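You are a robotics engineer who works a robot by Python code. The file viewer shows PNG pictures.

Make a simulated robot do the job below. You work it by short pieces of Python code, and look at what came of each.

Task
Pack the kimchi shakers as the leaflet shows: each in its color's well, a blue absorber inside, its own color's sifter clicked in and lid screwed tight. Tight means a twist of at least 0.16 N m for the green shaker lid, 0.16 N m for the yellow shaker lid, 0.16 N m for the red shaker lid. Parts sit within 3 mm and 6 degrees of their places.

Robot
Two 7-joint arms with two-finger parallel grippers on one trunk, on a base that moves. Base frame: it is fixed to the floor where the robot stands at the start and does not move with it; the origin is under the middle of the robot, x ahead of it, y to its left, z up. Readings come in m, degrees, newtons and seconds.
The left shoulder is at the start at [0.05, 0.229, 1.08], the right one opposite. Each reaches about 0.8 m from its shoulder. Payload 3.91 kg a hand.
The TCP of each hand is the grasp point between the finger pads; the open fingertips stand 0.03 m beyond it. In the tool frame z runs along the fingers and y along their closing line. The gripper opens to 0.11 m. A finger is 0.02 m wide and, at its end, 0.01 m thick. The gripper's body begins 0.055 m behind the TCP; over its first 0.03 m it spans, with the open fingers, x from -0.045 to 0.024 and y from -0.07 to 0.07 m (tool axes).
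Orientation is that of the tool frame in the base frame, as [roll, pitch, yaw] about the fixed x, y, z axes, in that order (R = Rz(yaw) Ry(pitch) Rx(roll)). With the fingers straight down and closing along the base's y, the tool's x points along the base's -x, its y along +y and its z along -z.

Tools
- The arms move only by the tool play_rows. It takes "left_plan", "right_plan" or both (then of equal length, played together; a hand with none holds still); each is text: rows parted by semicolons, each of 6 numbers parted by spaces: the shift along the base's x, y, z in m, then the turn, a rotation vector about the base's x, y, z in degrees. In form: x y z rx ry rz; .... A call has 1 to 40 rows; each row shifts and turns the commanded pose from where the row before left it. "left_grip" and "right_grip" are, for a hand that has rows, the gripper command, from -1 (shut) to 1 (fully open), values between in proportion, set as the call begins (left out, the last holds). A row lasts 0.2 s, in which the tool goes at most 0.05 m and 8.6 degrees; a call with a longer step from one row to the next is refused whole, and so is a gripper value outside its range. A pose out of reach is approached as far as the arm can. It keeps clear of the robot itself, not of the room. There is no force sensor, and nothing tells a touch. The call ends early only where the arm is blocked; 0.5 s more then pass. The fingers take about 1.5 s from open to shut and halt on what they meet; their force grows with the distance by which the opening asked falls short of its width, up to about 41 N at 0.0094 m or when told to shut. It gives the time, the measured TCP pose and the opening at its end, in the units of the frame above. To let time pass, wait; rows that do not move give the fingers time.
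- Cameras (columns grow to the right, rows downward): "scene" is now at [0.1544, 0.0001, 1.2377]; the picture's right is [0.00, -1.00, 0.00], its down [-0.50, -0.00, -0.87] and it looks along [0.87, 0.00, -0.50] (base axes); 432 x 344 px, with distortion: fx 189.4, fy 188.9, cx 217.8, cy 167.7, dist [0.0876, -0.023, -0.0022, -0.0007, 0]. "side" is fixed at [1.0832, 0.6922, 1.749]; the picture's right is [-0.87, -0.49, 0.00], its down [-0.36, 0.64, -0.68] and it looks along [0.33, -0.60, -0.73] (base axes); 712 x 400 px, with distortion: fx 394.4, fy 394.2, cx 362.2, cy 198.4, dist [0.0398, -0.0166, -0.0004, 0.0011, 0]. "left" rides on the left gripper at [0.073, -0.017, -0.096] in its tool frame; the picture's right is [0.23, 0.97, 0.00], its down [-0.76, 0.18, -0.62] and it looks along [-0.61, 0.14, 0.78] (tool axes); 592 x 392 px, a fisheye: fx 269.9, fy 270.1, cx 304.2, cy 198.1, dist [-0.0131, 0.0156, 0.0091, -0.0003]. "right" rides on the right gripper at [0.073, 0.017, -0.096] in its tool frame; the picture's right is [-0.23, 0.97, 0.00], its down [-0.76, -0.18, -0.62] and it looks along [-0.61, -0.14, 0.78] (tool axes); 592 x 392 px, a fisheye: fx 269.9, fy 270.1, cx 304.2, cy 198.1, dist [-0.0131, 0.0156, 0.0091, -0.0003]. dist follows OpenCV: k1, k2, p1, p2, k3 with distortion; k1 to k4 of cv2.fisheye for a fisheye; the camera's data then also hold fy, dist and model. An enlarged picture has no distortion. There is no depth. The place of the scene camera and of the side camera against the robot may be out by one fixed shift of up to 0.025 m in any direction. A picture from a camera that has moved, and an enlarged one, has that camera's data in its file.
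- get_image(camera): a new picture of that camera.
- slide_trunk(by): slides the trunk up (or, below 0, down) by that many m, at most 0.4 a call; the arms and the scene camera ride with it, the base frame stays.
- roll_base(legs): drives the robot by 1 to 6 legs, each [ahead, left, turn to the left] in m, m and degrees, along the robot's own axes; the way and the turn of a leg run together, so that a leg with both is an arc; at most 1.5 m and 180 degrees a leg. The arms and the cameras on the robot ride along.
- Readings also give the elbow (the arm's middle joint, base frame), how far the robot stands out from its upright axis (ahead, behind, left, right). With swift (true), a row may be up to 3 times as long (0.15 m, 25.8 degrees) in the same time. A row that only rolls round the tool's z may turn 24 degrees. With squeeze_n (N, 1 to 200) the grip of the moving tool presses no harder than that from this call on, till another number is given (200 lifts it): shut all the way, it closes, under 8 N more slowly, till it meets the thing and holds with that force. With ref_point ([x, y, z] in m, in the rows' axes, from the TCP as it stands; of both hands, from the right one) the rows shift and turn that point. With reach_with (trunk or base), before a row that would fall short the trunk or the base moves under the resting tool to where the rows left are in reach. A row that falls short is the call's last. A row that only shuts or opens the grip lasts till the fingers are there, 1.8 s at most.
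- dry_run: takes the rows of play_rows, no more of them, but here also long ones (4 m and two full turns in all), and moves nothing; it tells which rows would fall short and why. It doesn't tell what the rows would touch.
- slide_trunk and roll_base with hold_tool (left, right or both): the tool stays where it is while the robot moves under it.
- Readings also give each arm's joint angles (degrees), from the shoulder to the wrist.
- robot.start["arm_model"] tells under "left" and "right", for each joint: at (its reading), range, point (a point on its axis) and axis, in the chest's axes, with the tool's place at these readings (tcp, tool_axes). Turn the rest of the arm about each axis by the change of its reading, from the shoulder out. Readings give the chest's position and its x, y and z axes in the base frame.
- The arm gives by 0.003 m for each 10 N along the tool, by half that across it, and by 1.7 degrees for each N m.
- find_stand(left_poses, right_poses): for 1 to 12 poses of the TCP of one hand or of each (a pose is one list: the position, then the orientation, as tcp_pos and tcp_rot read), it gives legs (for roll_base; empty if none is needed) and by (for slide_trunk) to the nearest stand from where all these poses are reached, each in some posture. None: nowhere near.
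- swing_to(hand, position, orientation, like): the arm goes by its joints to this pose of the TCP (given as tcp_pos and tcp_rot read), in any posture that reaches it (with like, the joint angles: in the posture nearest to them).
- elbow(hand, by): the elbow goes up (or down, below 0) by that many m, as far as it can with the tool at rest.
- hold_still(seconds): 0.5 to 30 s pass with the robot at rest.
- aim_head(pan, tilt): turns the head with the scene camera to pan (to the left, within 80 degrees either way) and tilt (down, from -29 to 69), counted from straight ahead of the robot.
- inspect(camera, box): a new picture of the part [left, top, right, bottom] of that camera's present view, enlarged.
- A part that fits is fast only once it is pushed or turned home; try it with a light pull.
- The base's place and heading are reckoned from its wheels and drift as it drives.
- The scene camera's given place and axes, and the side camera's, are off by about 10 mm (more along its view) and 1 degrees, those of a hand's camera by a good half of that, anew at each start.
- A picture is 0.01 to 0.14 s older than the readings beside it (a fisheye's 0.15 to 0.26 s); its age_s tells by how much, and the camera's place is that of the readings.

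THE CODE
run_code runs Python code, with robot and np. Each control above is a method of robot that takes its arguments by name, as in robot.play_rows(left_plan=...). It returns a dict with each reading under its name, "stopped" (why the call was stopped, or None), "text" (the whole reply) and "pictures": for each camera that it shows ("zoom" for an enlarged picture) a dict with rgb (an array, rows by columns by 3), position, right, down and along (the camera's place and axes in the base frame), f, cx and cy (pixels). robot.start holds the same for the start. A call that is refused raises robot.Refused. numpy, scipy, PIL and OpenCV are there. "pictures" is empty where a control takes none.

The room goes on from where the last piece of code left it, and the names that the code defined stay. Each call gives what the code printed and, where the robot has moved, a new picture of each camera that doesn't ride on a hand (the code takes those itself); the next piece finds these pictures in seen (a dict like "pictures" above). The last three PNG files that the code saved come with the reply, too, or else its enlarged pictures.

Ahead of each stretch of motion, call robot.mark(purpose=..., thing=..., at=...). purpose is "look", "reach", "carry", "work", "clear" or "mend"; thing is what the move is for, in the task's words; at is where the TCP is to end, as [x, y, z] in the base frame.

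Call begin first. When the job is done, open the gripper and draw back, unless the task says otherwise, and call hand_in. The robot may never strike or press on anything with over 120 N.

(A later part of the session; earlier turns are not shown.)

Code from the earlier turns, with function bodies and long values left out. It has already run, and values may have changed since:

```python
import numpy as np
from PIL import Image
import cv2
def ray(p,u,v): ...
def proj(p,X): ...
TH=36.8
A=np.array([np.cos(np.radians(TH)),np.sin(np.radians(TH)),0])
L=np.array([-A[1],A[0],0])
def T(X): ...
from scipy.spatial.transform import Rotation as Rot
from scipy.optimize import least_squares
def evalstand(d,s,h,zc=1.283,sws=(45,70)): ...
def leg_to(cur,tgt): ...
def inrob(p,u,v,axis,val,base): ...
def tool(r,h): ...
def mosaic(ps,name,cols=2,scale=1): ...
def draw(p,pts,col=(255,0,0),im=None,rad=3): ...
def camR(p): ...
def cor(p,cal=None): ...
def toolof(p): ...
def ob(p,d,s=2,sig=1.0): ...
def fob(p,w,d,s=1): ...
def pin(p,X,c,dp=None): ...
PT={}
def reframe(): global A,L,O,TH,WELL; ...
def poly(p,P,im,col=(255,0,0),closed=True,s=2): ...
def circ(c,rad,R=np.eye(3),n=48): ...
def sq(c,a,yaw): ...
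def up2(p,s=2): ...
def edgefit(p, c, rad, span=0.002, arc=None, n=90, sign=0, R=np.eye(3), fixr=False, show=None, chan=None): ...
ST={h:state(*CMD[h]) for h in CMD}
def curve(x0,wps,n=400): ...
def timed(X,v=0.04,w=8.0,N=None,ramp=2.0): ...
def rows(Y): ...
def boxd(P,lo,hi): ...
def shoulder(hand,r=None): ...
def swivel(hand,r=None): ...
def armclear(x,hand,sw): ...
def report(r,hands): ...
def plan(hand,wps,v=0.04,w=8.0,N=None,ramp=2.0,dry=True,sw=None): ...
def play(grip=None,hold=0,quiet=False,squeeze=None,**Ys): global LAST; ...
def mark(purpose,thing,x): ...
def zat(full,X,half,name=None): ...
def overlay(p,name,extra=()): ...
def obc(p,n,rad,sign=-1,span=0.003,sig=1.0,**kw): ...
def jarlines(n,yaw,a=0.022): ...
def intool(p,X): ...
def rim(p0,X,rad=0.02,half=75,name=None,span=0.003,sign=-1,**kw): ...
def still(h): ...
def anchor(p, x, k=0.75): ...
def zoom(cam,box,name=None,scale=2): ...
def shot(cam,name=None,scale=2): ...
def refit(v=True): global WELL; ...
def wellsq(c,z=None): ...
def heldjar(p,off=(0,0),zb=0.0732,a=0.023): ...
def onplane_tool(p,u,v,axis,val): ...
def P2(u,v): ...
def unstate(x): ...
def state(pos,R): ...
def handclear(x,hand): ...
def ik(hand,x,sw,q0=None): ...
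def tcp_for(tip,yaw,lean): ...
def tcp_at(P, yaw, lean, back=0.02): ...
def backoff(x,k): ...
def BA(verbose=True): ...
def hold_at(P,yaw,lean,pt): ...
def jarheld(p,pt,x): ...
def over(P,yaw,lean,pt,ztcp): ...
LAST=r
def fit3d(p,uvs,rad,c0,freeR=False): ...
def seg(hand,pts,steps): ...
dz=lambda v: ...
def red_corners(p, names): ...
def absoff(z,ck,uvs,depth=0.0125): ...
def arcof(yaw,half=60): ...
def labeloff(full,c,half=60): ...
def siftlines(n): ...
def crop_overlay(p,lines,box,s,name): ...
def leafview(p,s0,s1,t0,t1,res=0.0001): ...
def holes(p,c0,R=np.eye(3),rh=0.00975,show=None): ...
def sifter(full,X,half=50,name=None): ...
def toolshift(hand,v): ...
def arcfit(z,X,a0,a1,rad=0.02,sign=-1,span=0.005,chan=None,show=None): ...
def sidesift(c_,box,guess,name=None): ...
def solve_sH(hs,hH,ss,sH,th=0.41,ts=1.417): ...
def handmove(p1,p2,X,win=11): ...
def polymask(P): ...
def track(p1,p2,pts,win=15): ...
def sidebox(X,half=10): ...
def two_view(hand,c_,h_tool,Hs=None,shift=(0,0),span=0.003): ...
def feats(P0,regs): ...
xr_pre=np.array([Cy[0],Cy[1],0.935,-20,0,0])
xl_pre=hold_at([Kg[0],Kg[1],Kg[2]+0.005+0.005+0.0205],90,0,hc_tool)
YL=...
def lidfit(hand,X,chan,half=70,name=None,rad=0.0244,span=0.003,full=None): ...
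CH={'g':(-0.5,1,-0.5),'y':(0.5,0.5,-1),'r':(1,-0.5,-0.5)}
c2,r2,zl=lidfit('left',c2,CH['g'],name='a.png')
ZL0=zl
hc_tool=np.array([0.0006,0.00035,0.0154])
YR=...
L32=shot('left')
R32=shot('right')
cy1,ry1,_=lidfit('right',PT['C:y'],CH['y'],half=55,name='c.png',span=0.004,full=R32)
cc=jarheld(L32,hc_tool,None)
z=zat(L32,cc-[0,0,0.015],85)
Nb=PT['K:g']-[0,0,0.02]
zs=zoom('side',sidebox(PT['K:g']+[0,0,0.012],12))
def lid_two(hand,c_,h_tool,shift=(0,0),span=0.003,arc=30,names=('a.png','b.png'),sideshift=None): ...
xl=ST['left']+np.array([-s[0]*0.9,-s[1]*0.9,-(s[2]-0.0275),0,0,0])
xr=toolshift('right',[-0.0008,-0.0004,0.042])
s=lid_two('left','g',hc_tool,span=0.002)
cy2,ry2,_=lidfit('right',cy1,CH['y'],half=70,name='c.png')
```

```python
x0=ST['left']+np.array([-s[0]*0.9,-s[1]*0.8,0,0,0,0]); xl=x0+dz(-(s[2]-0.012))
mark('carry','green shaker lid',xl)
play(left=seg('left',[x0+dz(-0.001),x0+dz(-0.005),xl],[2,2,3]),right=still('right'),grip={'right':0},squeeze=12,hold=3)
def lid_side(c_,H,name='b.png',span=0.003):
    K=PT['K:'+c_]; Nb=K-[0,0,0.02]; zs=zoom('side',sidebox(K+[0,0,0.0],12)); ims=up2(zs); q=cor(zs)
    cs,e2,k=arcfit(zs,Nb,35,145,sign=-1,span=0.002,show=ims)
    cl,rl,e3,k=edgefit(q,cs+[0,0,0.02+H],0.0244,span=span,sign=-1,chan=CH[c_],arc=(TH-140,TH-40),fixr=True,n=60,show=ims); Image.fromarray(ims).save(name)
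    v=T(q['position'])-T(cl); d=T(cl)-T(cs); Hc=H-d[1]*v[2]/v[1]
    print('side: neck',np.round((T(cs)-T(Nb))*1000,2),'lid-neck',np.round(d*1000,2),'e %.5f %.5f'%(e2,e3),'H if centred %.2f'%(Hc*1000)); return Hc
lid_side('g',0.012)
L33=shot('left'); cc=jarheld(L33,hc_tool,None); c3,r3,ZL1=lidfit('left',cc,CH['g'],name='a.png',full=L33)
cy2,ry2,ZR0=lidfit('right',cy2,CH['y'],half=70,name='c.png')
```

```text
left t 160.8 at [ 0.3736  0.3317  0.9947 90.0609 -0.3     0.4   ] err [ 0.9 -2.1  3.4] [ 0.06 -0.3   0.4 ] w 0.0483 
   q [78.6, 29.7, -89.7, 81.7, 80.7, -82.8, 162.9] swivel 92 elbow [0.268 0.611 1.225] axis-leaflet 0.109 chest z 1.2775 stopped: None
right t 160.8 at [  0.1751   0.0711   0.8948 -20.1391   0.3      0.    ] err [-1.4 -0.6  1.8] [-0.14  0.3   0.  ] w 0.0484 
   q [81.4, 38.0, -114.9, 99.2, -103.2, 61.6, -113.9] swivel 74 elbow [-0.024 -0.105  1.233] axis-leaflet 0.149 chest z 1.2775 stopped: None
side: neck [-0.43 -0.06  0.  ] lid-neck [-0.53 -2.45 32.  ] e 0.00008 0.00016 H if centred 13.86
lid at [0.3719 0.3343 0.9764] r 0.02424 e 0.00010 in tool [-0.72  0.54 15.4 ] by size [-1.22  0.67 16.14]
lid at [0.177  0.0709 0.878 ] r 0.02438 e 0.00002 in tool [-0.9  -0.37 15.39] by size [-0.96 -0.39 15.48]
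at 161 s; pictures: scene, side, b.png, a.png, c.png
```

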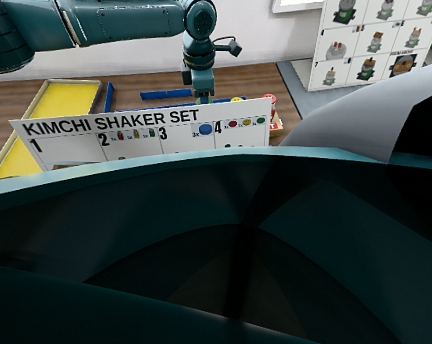

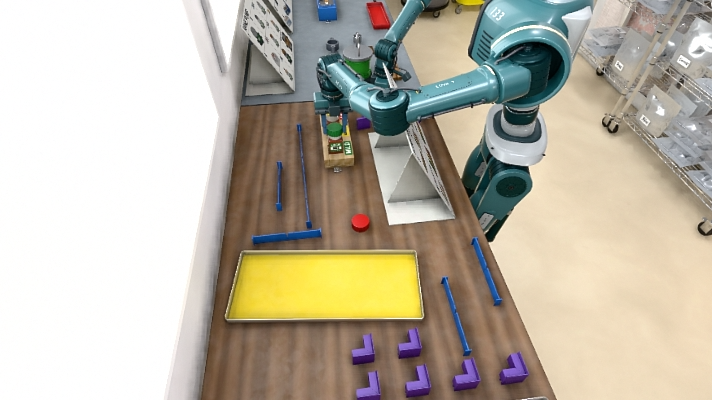

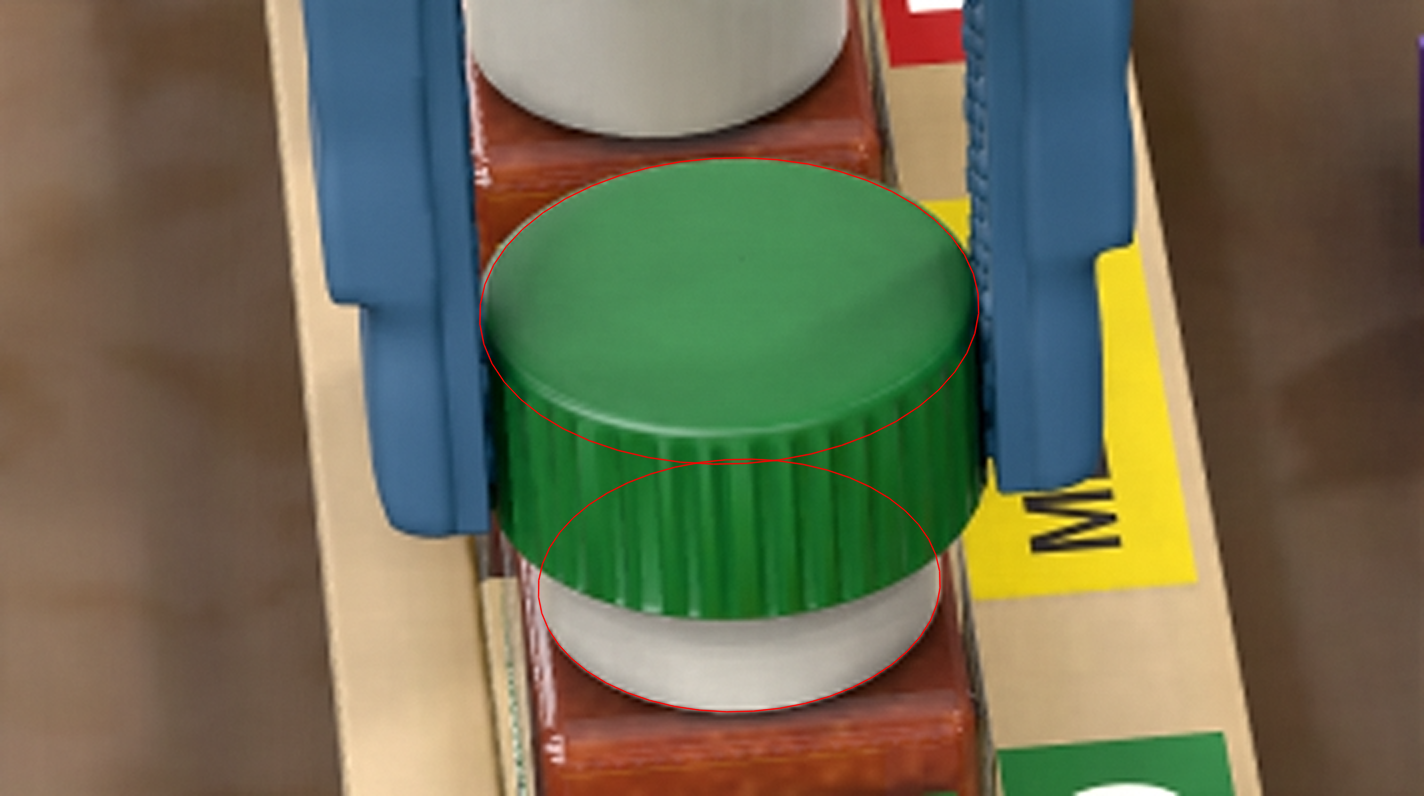

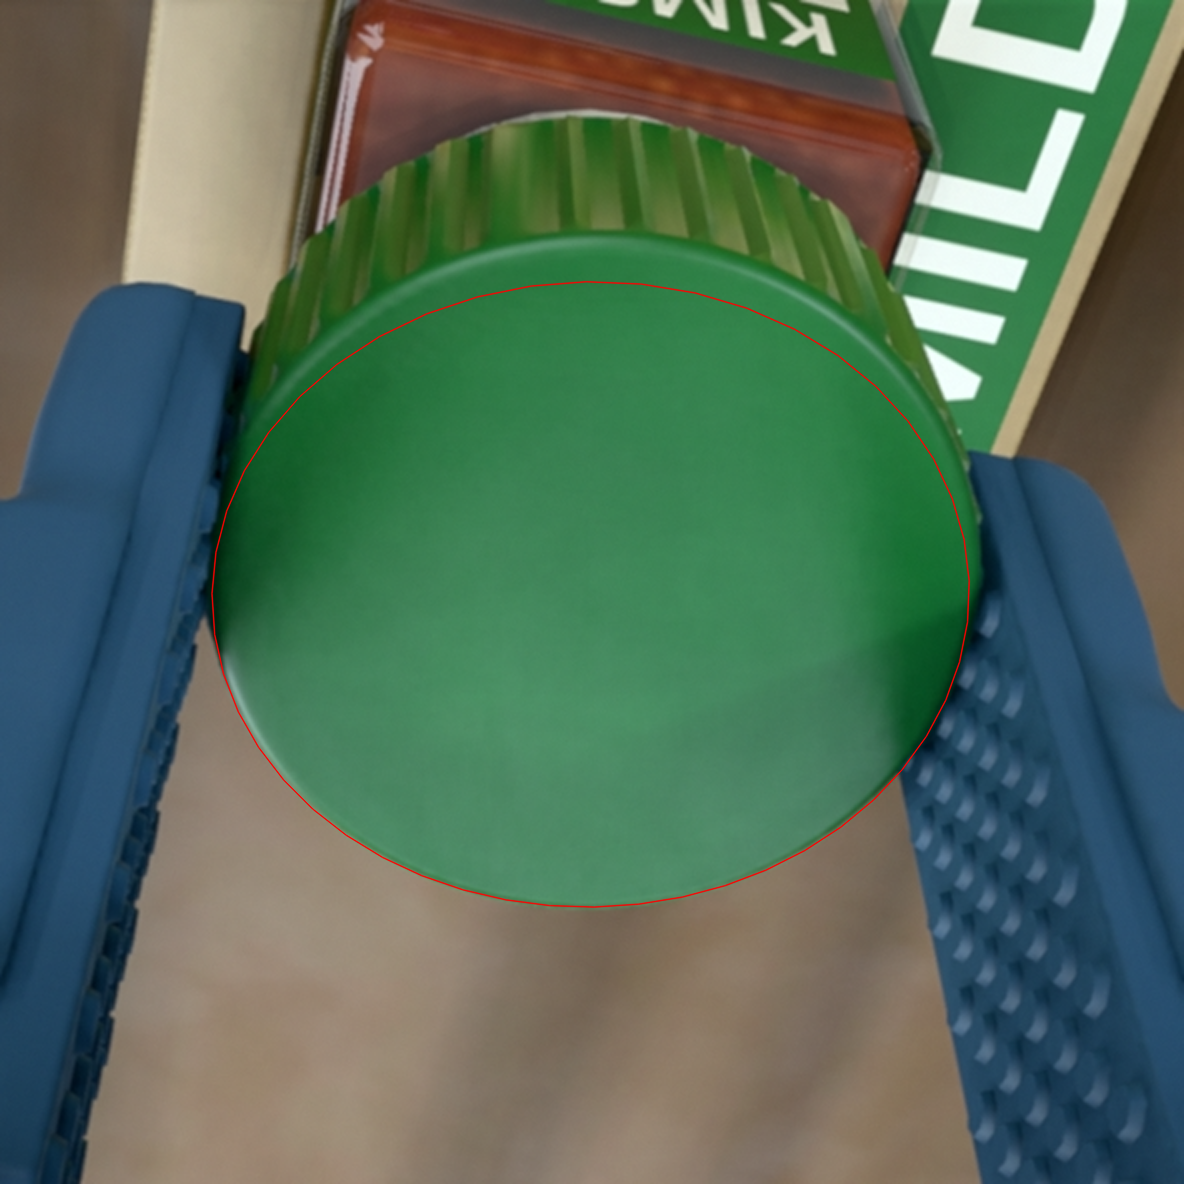

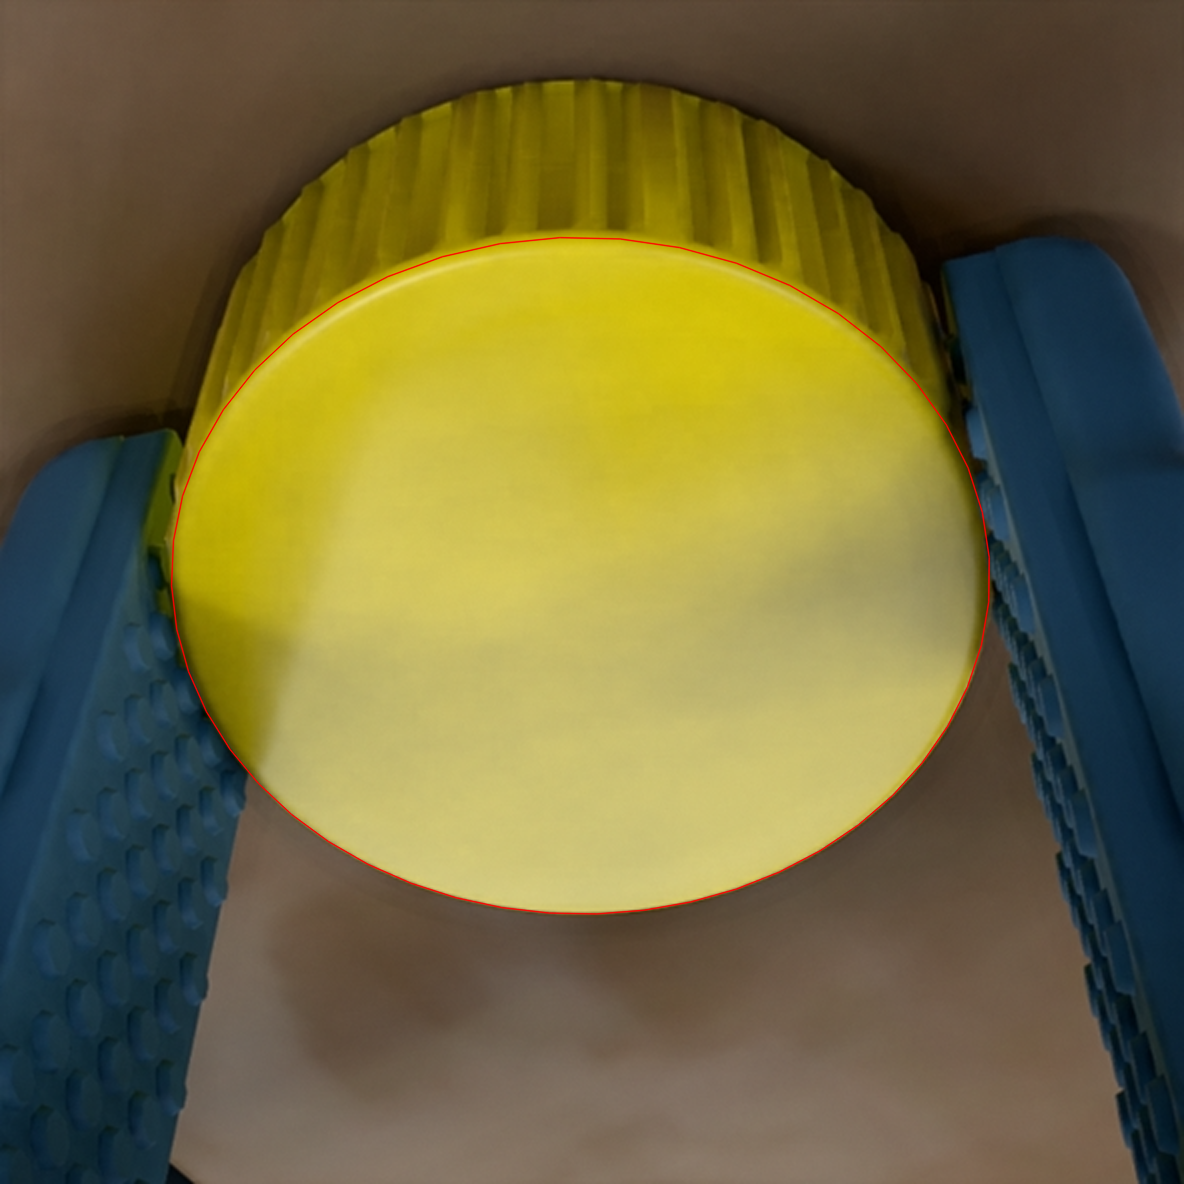

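```python
def edgepts(p,c,R,rad,arcs,span=0.003,n=120,chan=None,sign=0):
    img=cv2.GaussianBlur(p['rgb'].astype(np.float32),(0,0),0.8); t=np.concatenate([np.radians(np.linspace(a,b,max(4,int(n*(b-a)/360)))) for a,b in arcs]); D=np.stack([np.cos(t),np.sin(t),0*t],1)@R.T
    rr=rad+np.linspace(-span,span,61); P=c+D[:,None,:]*rr[None,:,None]; uv=proj(p,P.reshape(-1,3)).reshape(len(t),61,2).astype(np.float32)
    I=cv2.remap(img,uv[...,0],uv[...,1],cv2.INTER_CUBIC,borderMode=cv2.BORDER_REPLICATE); g=np.linalg.norm(np.gradient(I,axis=1),axis=2); g=cv2.GaussianBlur(g,(7,1),1.5); k=g.argmax(1); ok=(k>0)&(k<60)
    return uv[np.arange(len(t)),k][ok]
def tiltfit(z,c0,tilt0=(0,0),name=None,rad=0.0244,span=0.003,skip=25):
    q=cor(z); o=q['position']; a=np.degrees(np.arctan2((o-c0)[1],(o-c0)[0])); arcs=[(a-90+skip,a+90-skip),(a+90+5,a+270-5)]
    x=np.r_[c0,np.radians(tilt0)]
    def pose(x): return x[:3],Rot.from_rotvec(x[3]*A+x[4]*L).as_matrix()
    for it in range(4):
        c,R=pose(x); uv=edgepts(q,c,R,rad,arcs,span); Dd=np.array([ray(q,u,v)[1] for u,v in uv])
        def f(x):
            c,R=pose(x); n=R[:,2]; P=o+Dd*(((c-o)@n)/(Dd@n))[:,None]; return np.linalg.norm(P-c,axis=1)-rad
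        s_=least_squares(f,x,loss='cauchy',f_scale=0.0001,x_scale=[1e-3]*3+[0.02]*2); x=s_.x; span=max(span*0.55,0.0007)
    c,R=pose(x); im=up2(z); poly(q,circ(c,rad,R),im); poly(q,circ(c-R[:,2]*0.0205,0.0247,R),im)
    if name: Image.fromarray(im).save(name)
    print('lid',np.round(T(c),4),'normal leans d,s (deg)',np.round(np.degrees([R[:,2]@A,R[:,2]@L]),2),'e %.5f'%np.median(np.abs(s_.fun)),'in tool',np.round(intool(z,c)*1000,2) if z['cam']!='side' else ''); return c,R
c,R=tiltfit(ZL1,cc+L*-0.0007,(4,0),'a.png',span=0.002)
c,R=tiltfit(ZL0,c2,(0,0),'c.png',span=0.001)
zs=zoom('side',sidebox(PT['K:g'],12)); c,R=tiltfit(zs,PT['K:g']+[0,0,0.012]-0.001*A-0.004*L,(4,0),'b.png',span=0.002)
```

```text
lid [0.3719 0.3322 0.9767] normal leans d,s (deg) [-0.76 -4.68] e 0.00007 in tool [ 1.41  0.5  15.02]
lid [0.0831 1.0047 0.8787] normal leans d,s (deg) [-0.21  0.36] e 0.00006 in tool [ 1.3   0.41 14.6 ]
lid [0.374  0.3241 0.9743] normal leans d,s (deg) [ 0.22 -3.61] e 0.00010 in tool
at 161 s; pictures: a.png, c.png, b.png
```

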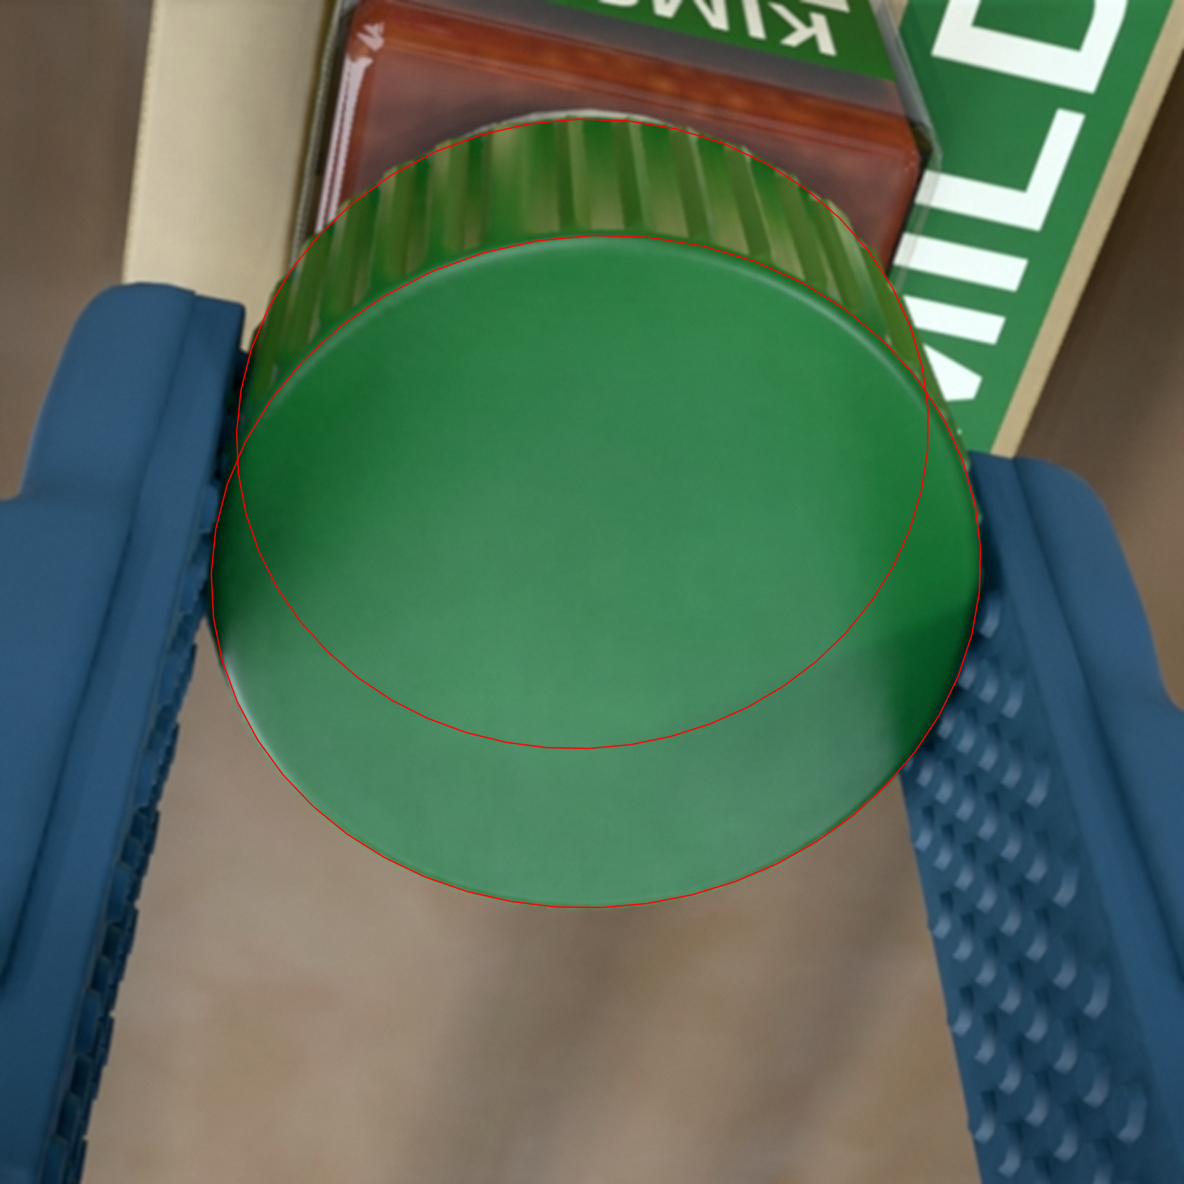

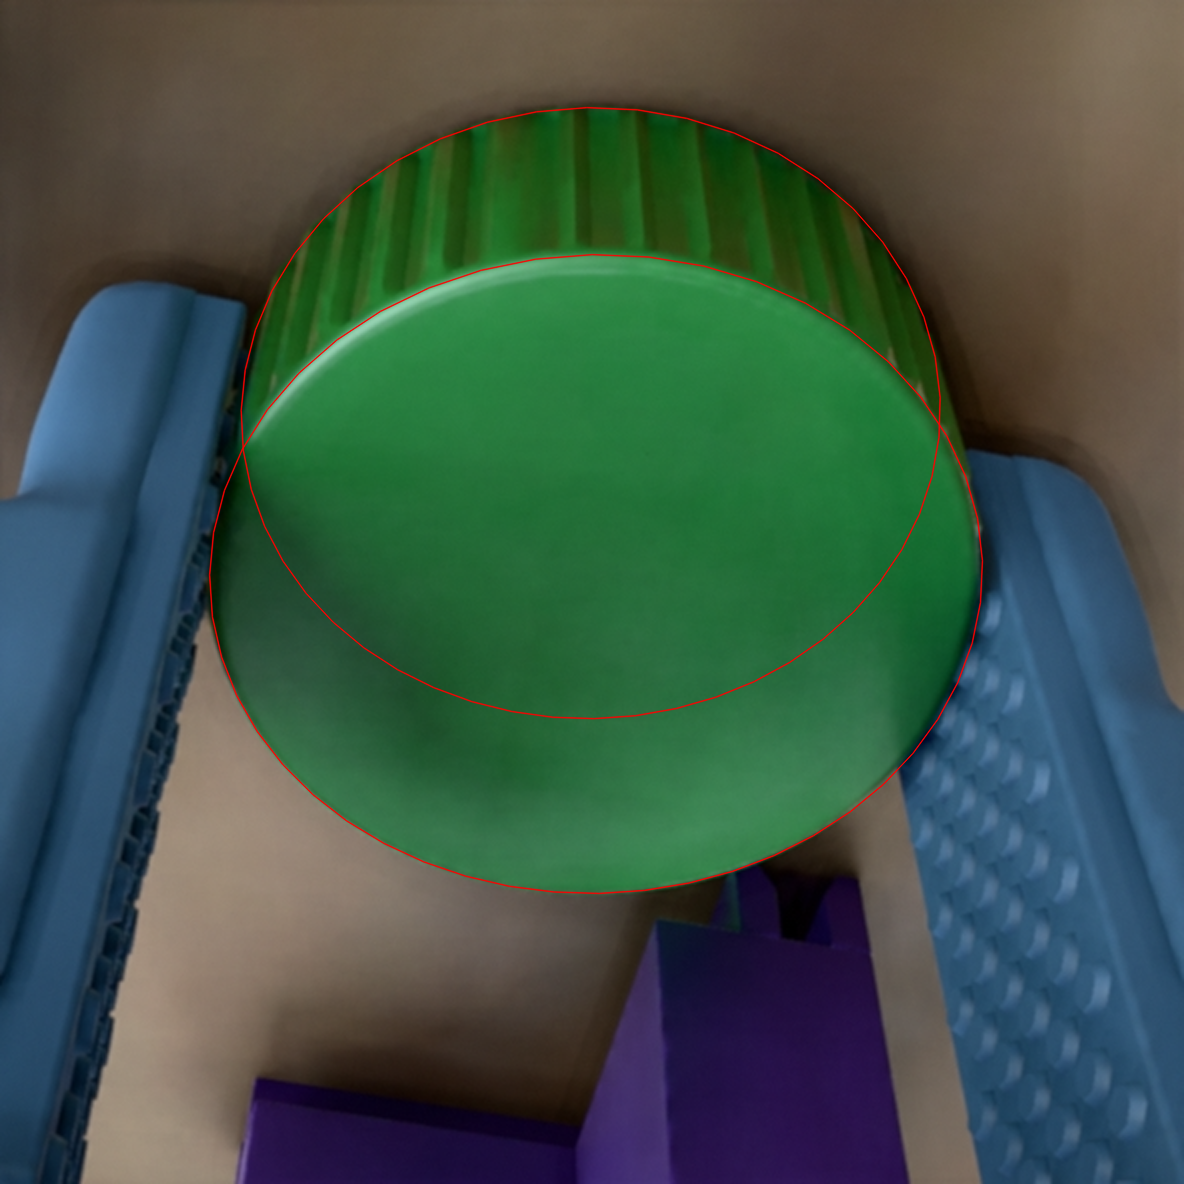

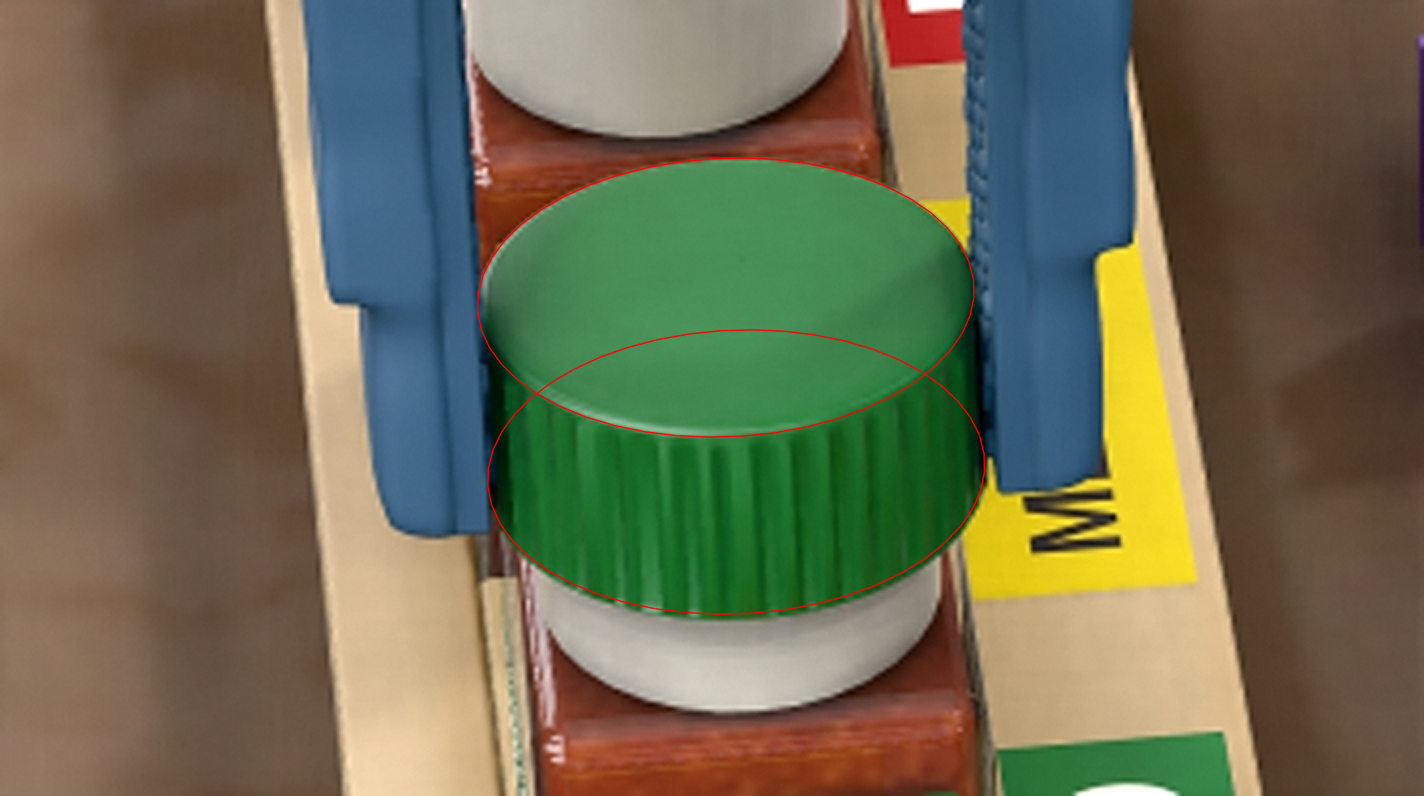

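```python
mark('mend','green shaker lid: let it settle level',ST['left'])
play(left=still('left'),grip=0.056,hold=2)
L34=shot('left'); z=zat(L34,cc,70); c,R=tiltfit(z,cc-[0,0,-0.001],(2,0),'a.png',span=0.003)
zs=zoom('side',sidebox(PT['K:g'],12)); c,R=tiltfit(zs,PT['K:g']+[0,0,0.013]-0.001*A,(2,0),'b.png',span=0.003)
lid_side('g',0.013,'c.png')
```

```text
left t 161.8 at [ 0.3739  0.3325  0.9918 90.1609  0.2     0.    ] err [ 1.2 -1.3  0.5] [0.16 0.2  0.  ] w 0.0566 
   q [78.5, 29.2, -89.9, 80.9, 80.8, -83.1, 162.7] swivel 92 elbow [0.262 0.608 1.226] axis-leaflet 0.108 chest z 1.2774 stopped: None
lid [0.3727 0.335  0.9774] normal leans d,s (deg) [ 0.52 -0.34] e 0.00008 in tool [-1.35 -0.08 13.8 ]
lid [0.3743 0.3225 0.9704] normal leans d,s (deg) [0.86 0.49] e 0.00011 in tool 
side: neck [-0.34  0.92  0.  ] lid-neck [-0.21 -0.64 33.  ] e 0.00009 0.00007 H if centred 13.49
at 162 s; pictures: scene, side, a.png, b.png, c.png
```

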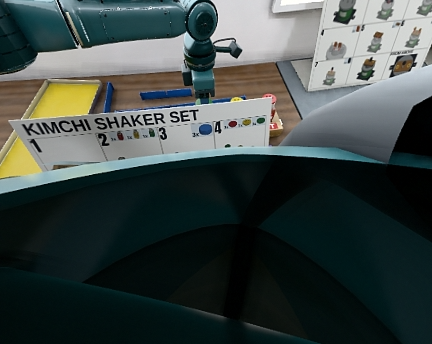

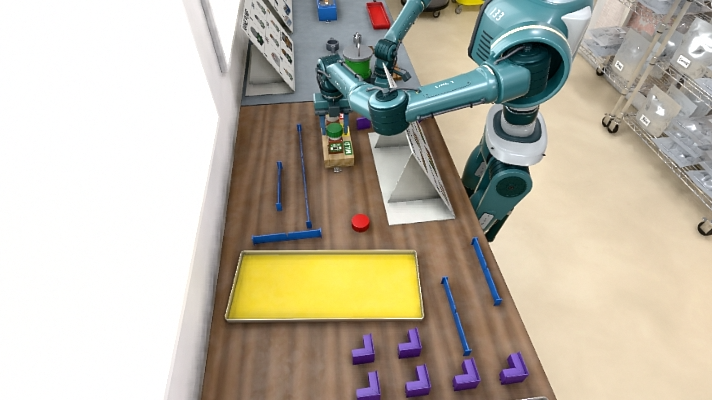

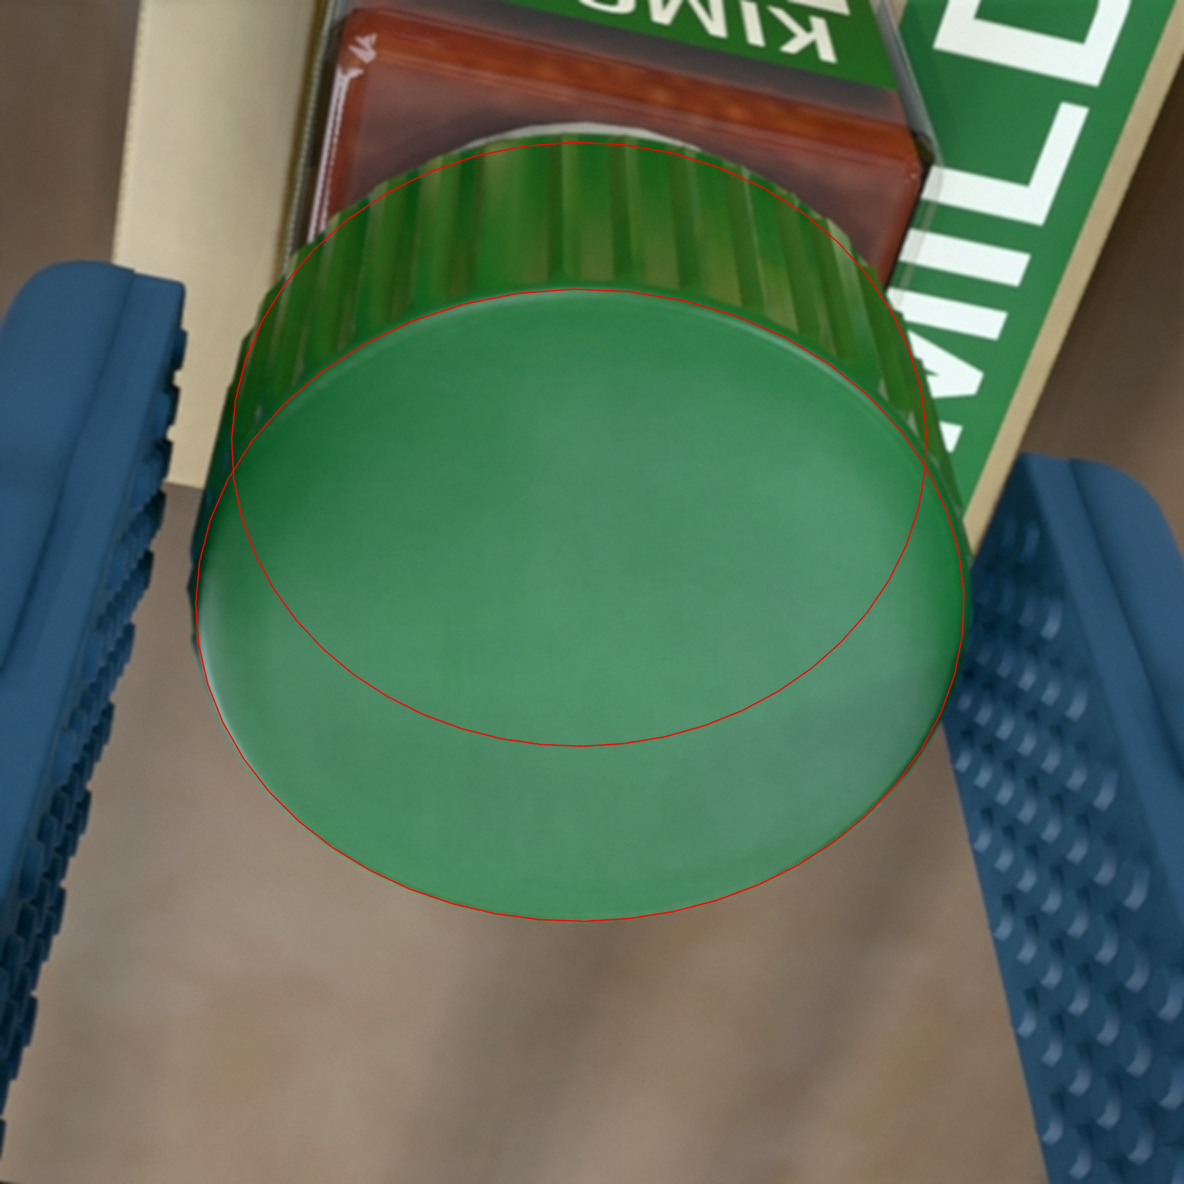

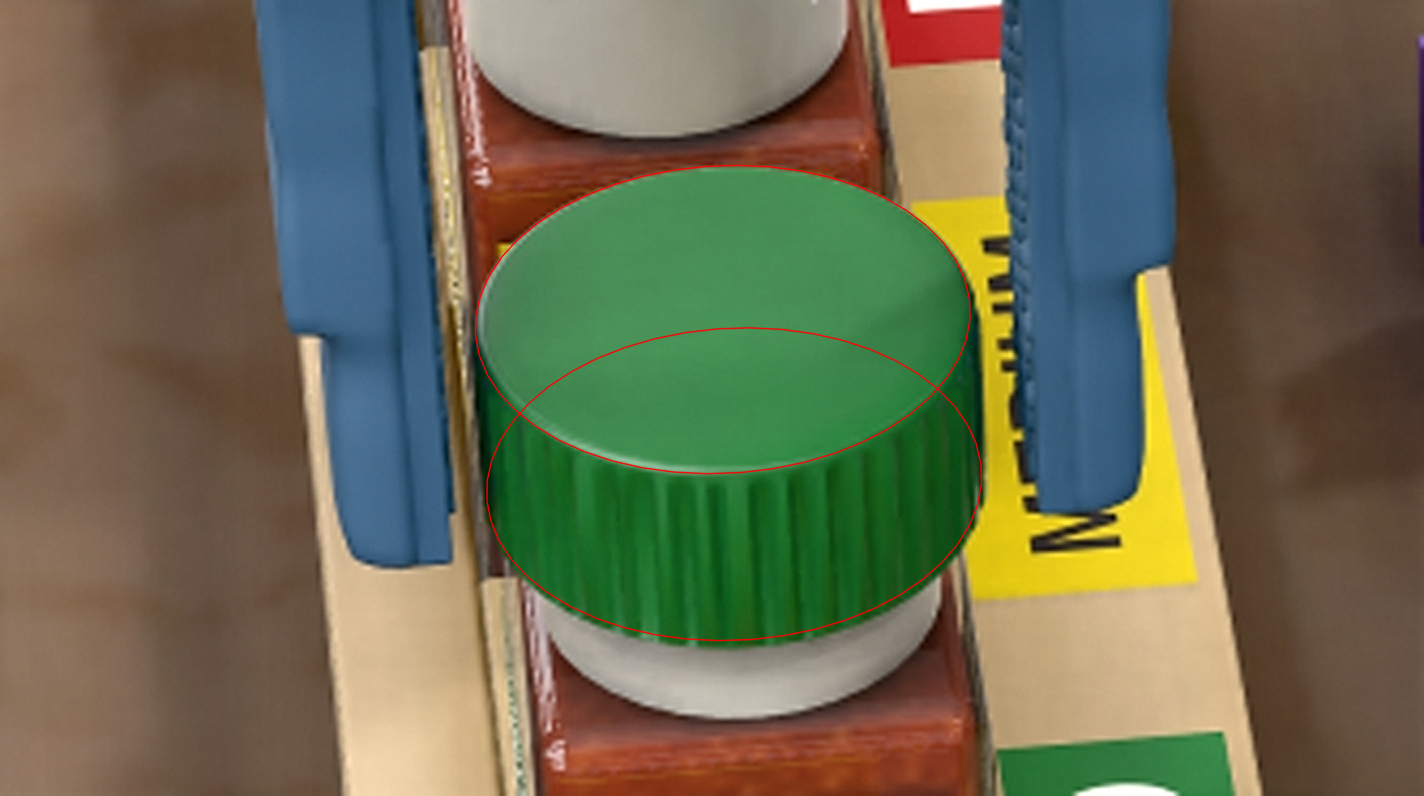

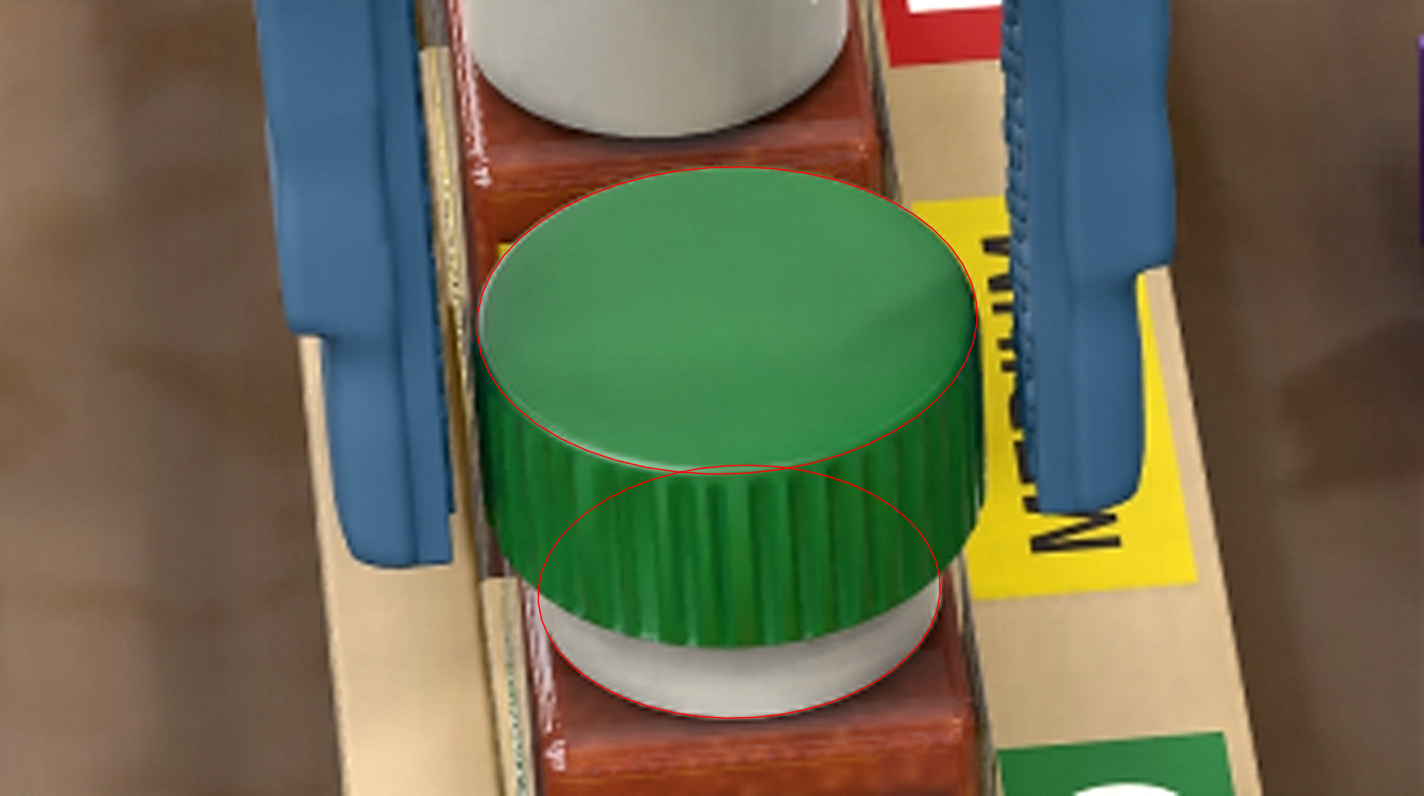

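```python
x=toolshift('left',[-0.001,-0.0003,-0.0005])
mark('mend','green shaker lid: grip it level',x)
play(left=seg('left',[x],[1]),hold=1,quiet=True)
play(left=still('left'),grip=0,squeeze=11,hold=1)
L35=shot('left'); ZL1=zat(L35,cc,70); c,R=tiltfit(ZL1,cc+[0,0,0.001],(0,0),'a.png',span=0.002)
lid_side('g',0.0135,'b.png')
print(LAST['text'])
```

```text
left t 163.7 at [ 0.3737  0.3323  0.9928 90.0609  0.2     0.    ] err [ 0.7 -2.5  1. ] [0.06 0.2  0.  ] w 0.0484 
   q [79.0, 29.4, -91.0, 81.0, 81.4, -82.4, 162.7] swivel 92 elbow [0.266 0.61  1.226] axis-leaflet 0.110 chest z 1.2795 stopped: None
lid [0.3726 0.3344 0.9779] normal leans d,s (deg) [-0.34  0.07] e 0.00007 in tool [ 0.3   0.44 13.96]
side: neck [-0.6   1.09  0.  ] lid-neck [-0.11  0.01 33.5 ] e 0.00005 0.00010 H if centred 13.49
clock: 163.7
left_tcp_pos: [1.6523, -0.1069, 0.9928]
left_tcp_rot: [180.0, 0.2, -51.4]
left_gripper_width: 0.0484
left_joint angles: [79.0, 29.4, -91.0, 81.0, 81.4, -82.4, 162.7]
left_elbow: [1.3953, 0.0429, 1.2262]
right_tcp_pos: [1.6599, -0.4348, 0.8948]
right_tcp_rot: [-180.0, 0.3, -161.6]
right_gripper_width: 0.0484
right_joint angles: [81.2, 37.9, -115.0, 99.0, -103.3, 61.4, -113.9]
right_elbow: [1.614, -0.6946, 1.2302]
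left joints allow a turn about the tool's z of: [330.0, -10.0]
trunk travel left (down, up): [-0.5, 0.003]
robot x, y, heading: [1.2026, -0.4064, 18.1]
stands out: [0.587, 0.295, 0.426, 0.476]
chest position: [1.2007, -0.4037, 1.2795]
chest axes: [[0.9496, 0.3136, 0.0], [-0.3136, 0.9496, 0.0], [0.0, 0.0, 1.0]]
head pan, tilt: [12.1, 60.0]
at 164 s; pictures: scene, side, a.png, b.png
```

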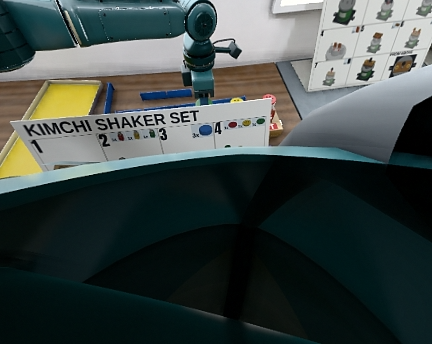

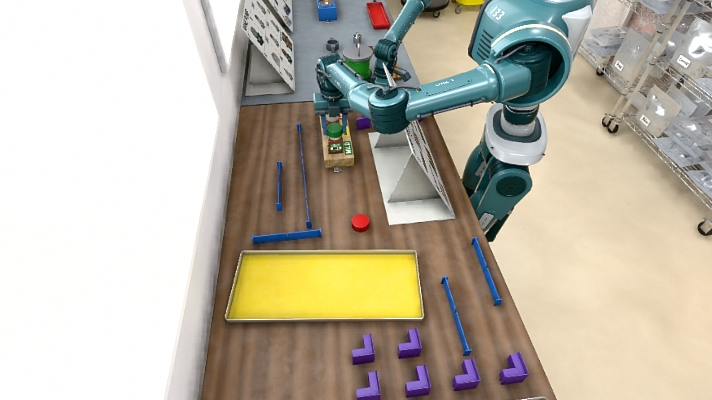

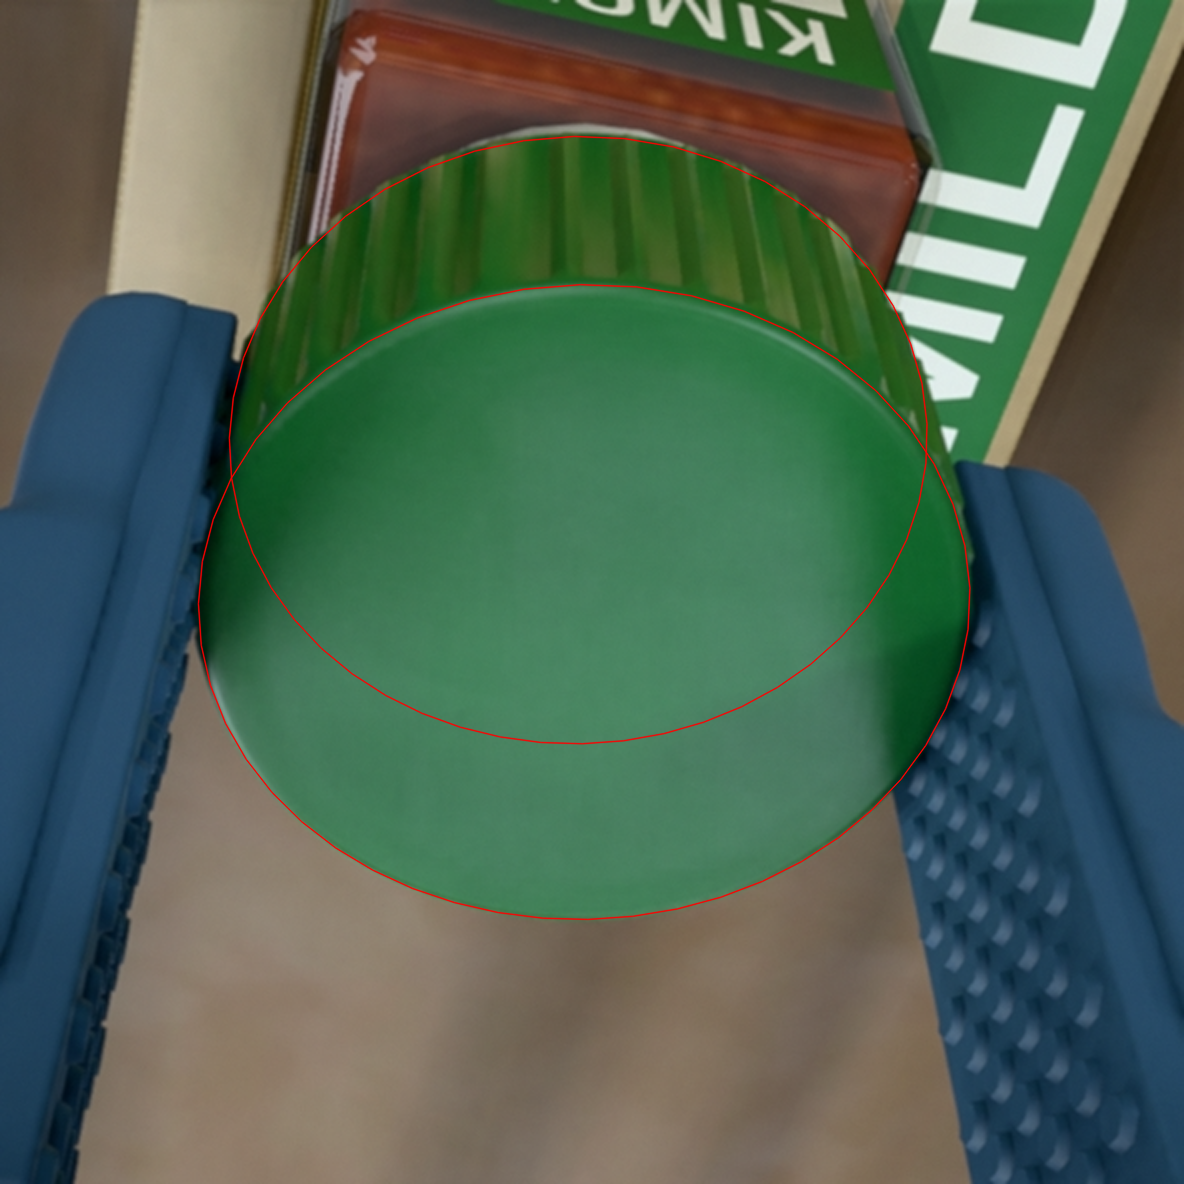

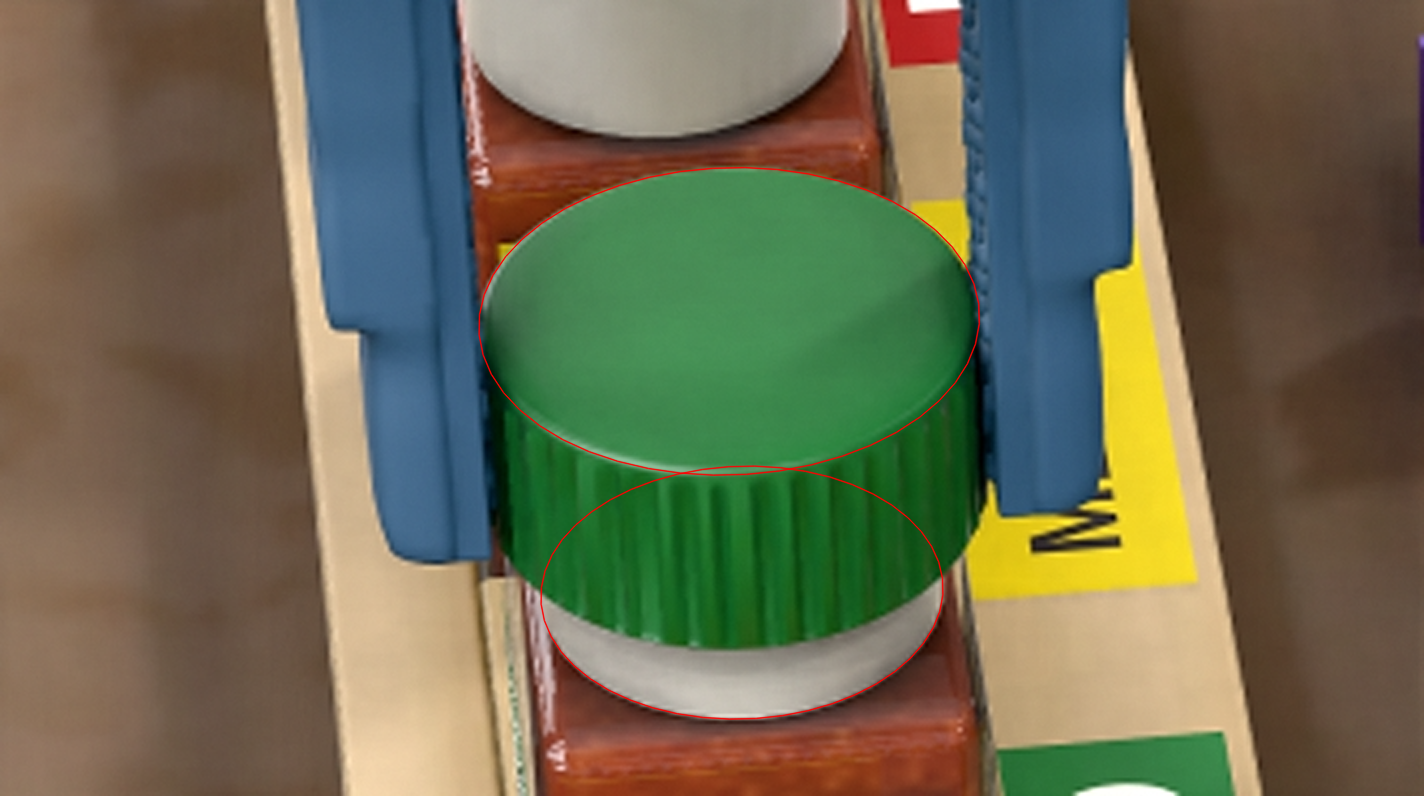

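```python
def turn(hand,ang,down,step=8.5,pre=0.0):
    n=int(np.ceil(abs(ang)/step)); x0=ST[hand].copy(); Y=[x0]
    for k in range(1,n+1):
        f=k/n; Y.append(x0+np.array([0,0,-down*f-pre*min(1,k/2),-ang*f,0,0]))
    return np.array(Y)
Y=turn('left',170,0.0014,pre=0.001)
print(min(handclear(y,'left') for y in turn('left',330,0.004)),robot.dry_run(left_plan=';'.join(rows(turn('left',328,0.004))))['text'])
mark('work','green shaker lid: screw on',Y[-1])
play(left=Y,hold=2)
lid_side('g',0.012,'b.png')
L36=shot('left'); cc=jarheld(L36,np.array([0,0.0004,0.0143]),None); ZL2=zat(L36,cc,70); c,R=tiltfit(ZL2,cc,(0,0),'a.png',span=0.002)
```

```text
0.04805370861600471 every row is in reach
left t 168.2 at [  0.3743   0.3325   0.9915 -80.2391   0.2     -0.2   ] err [ 1.3 -2.3  2.1] [-0.24  0.2  -0.2 ] w 0.0484 
   q [82.5, 29.4, -96.2, 81.3, 84.9, -79.0, -7.0] swivel 86 elbow [0.269 0.61  1.238] axis-leaflet 0.120 chest z 1.2768 stopped: None
side: neck [-0.71  2.93  0.  ] lid-neck [-0.02 -0.03 32.  ] e 0.00010 0.00009 H if centred 12.02
lid [0.3734 0.3344 0.9755] normal leans d,s (deg) [0.4  1.51] e 0.00009 in tool [ 0.04  0.49 14.24]
at 168 s; pictures: scene, side, b.png, a.png
```

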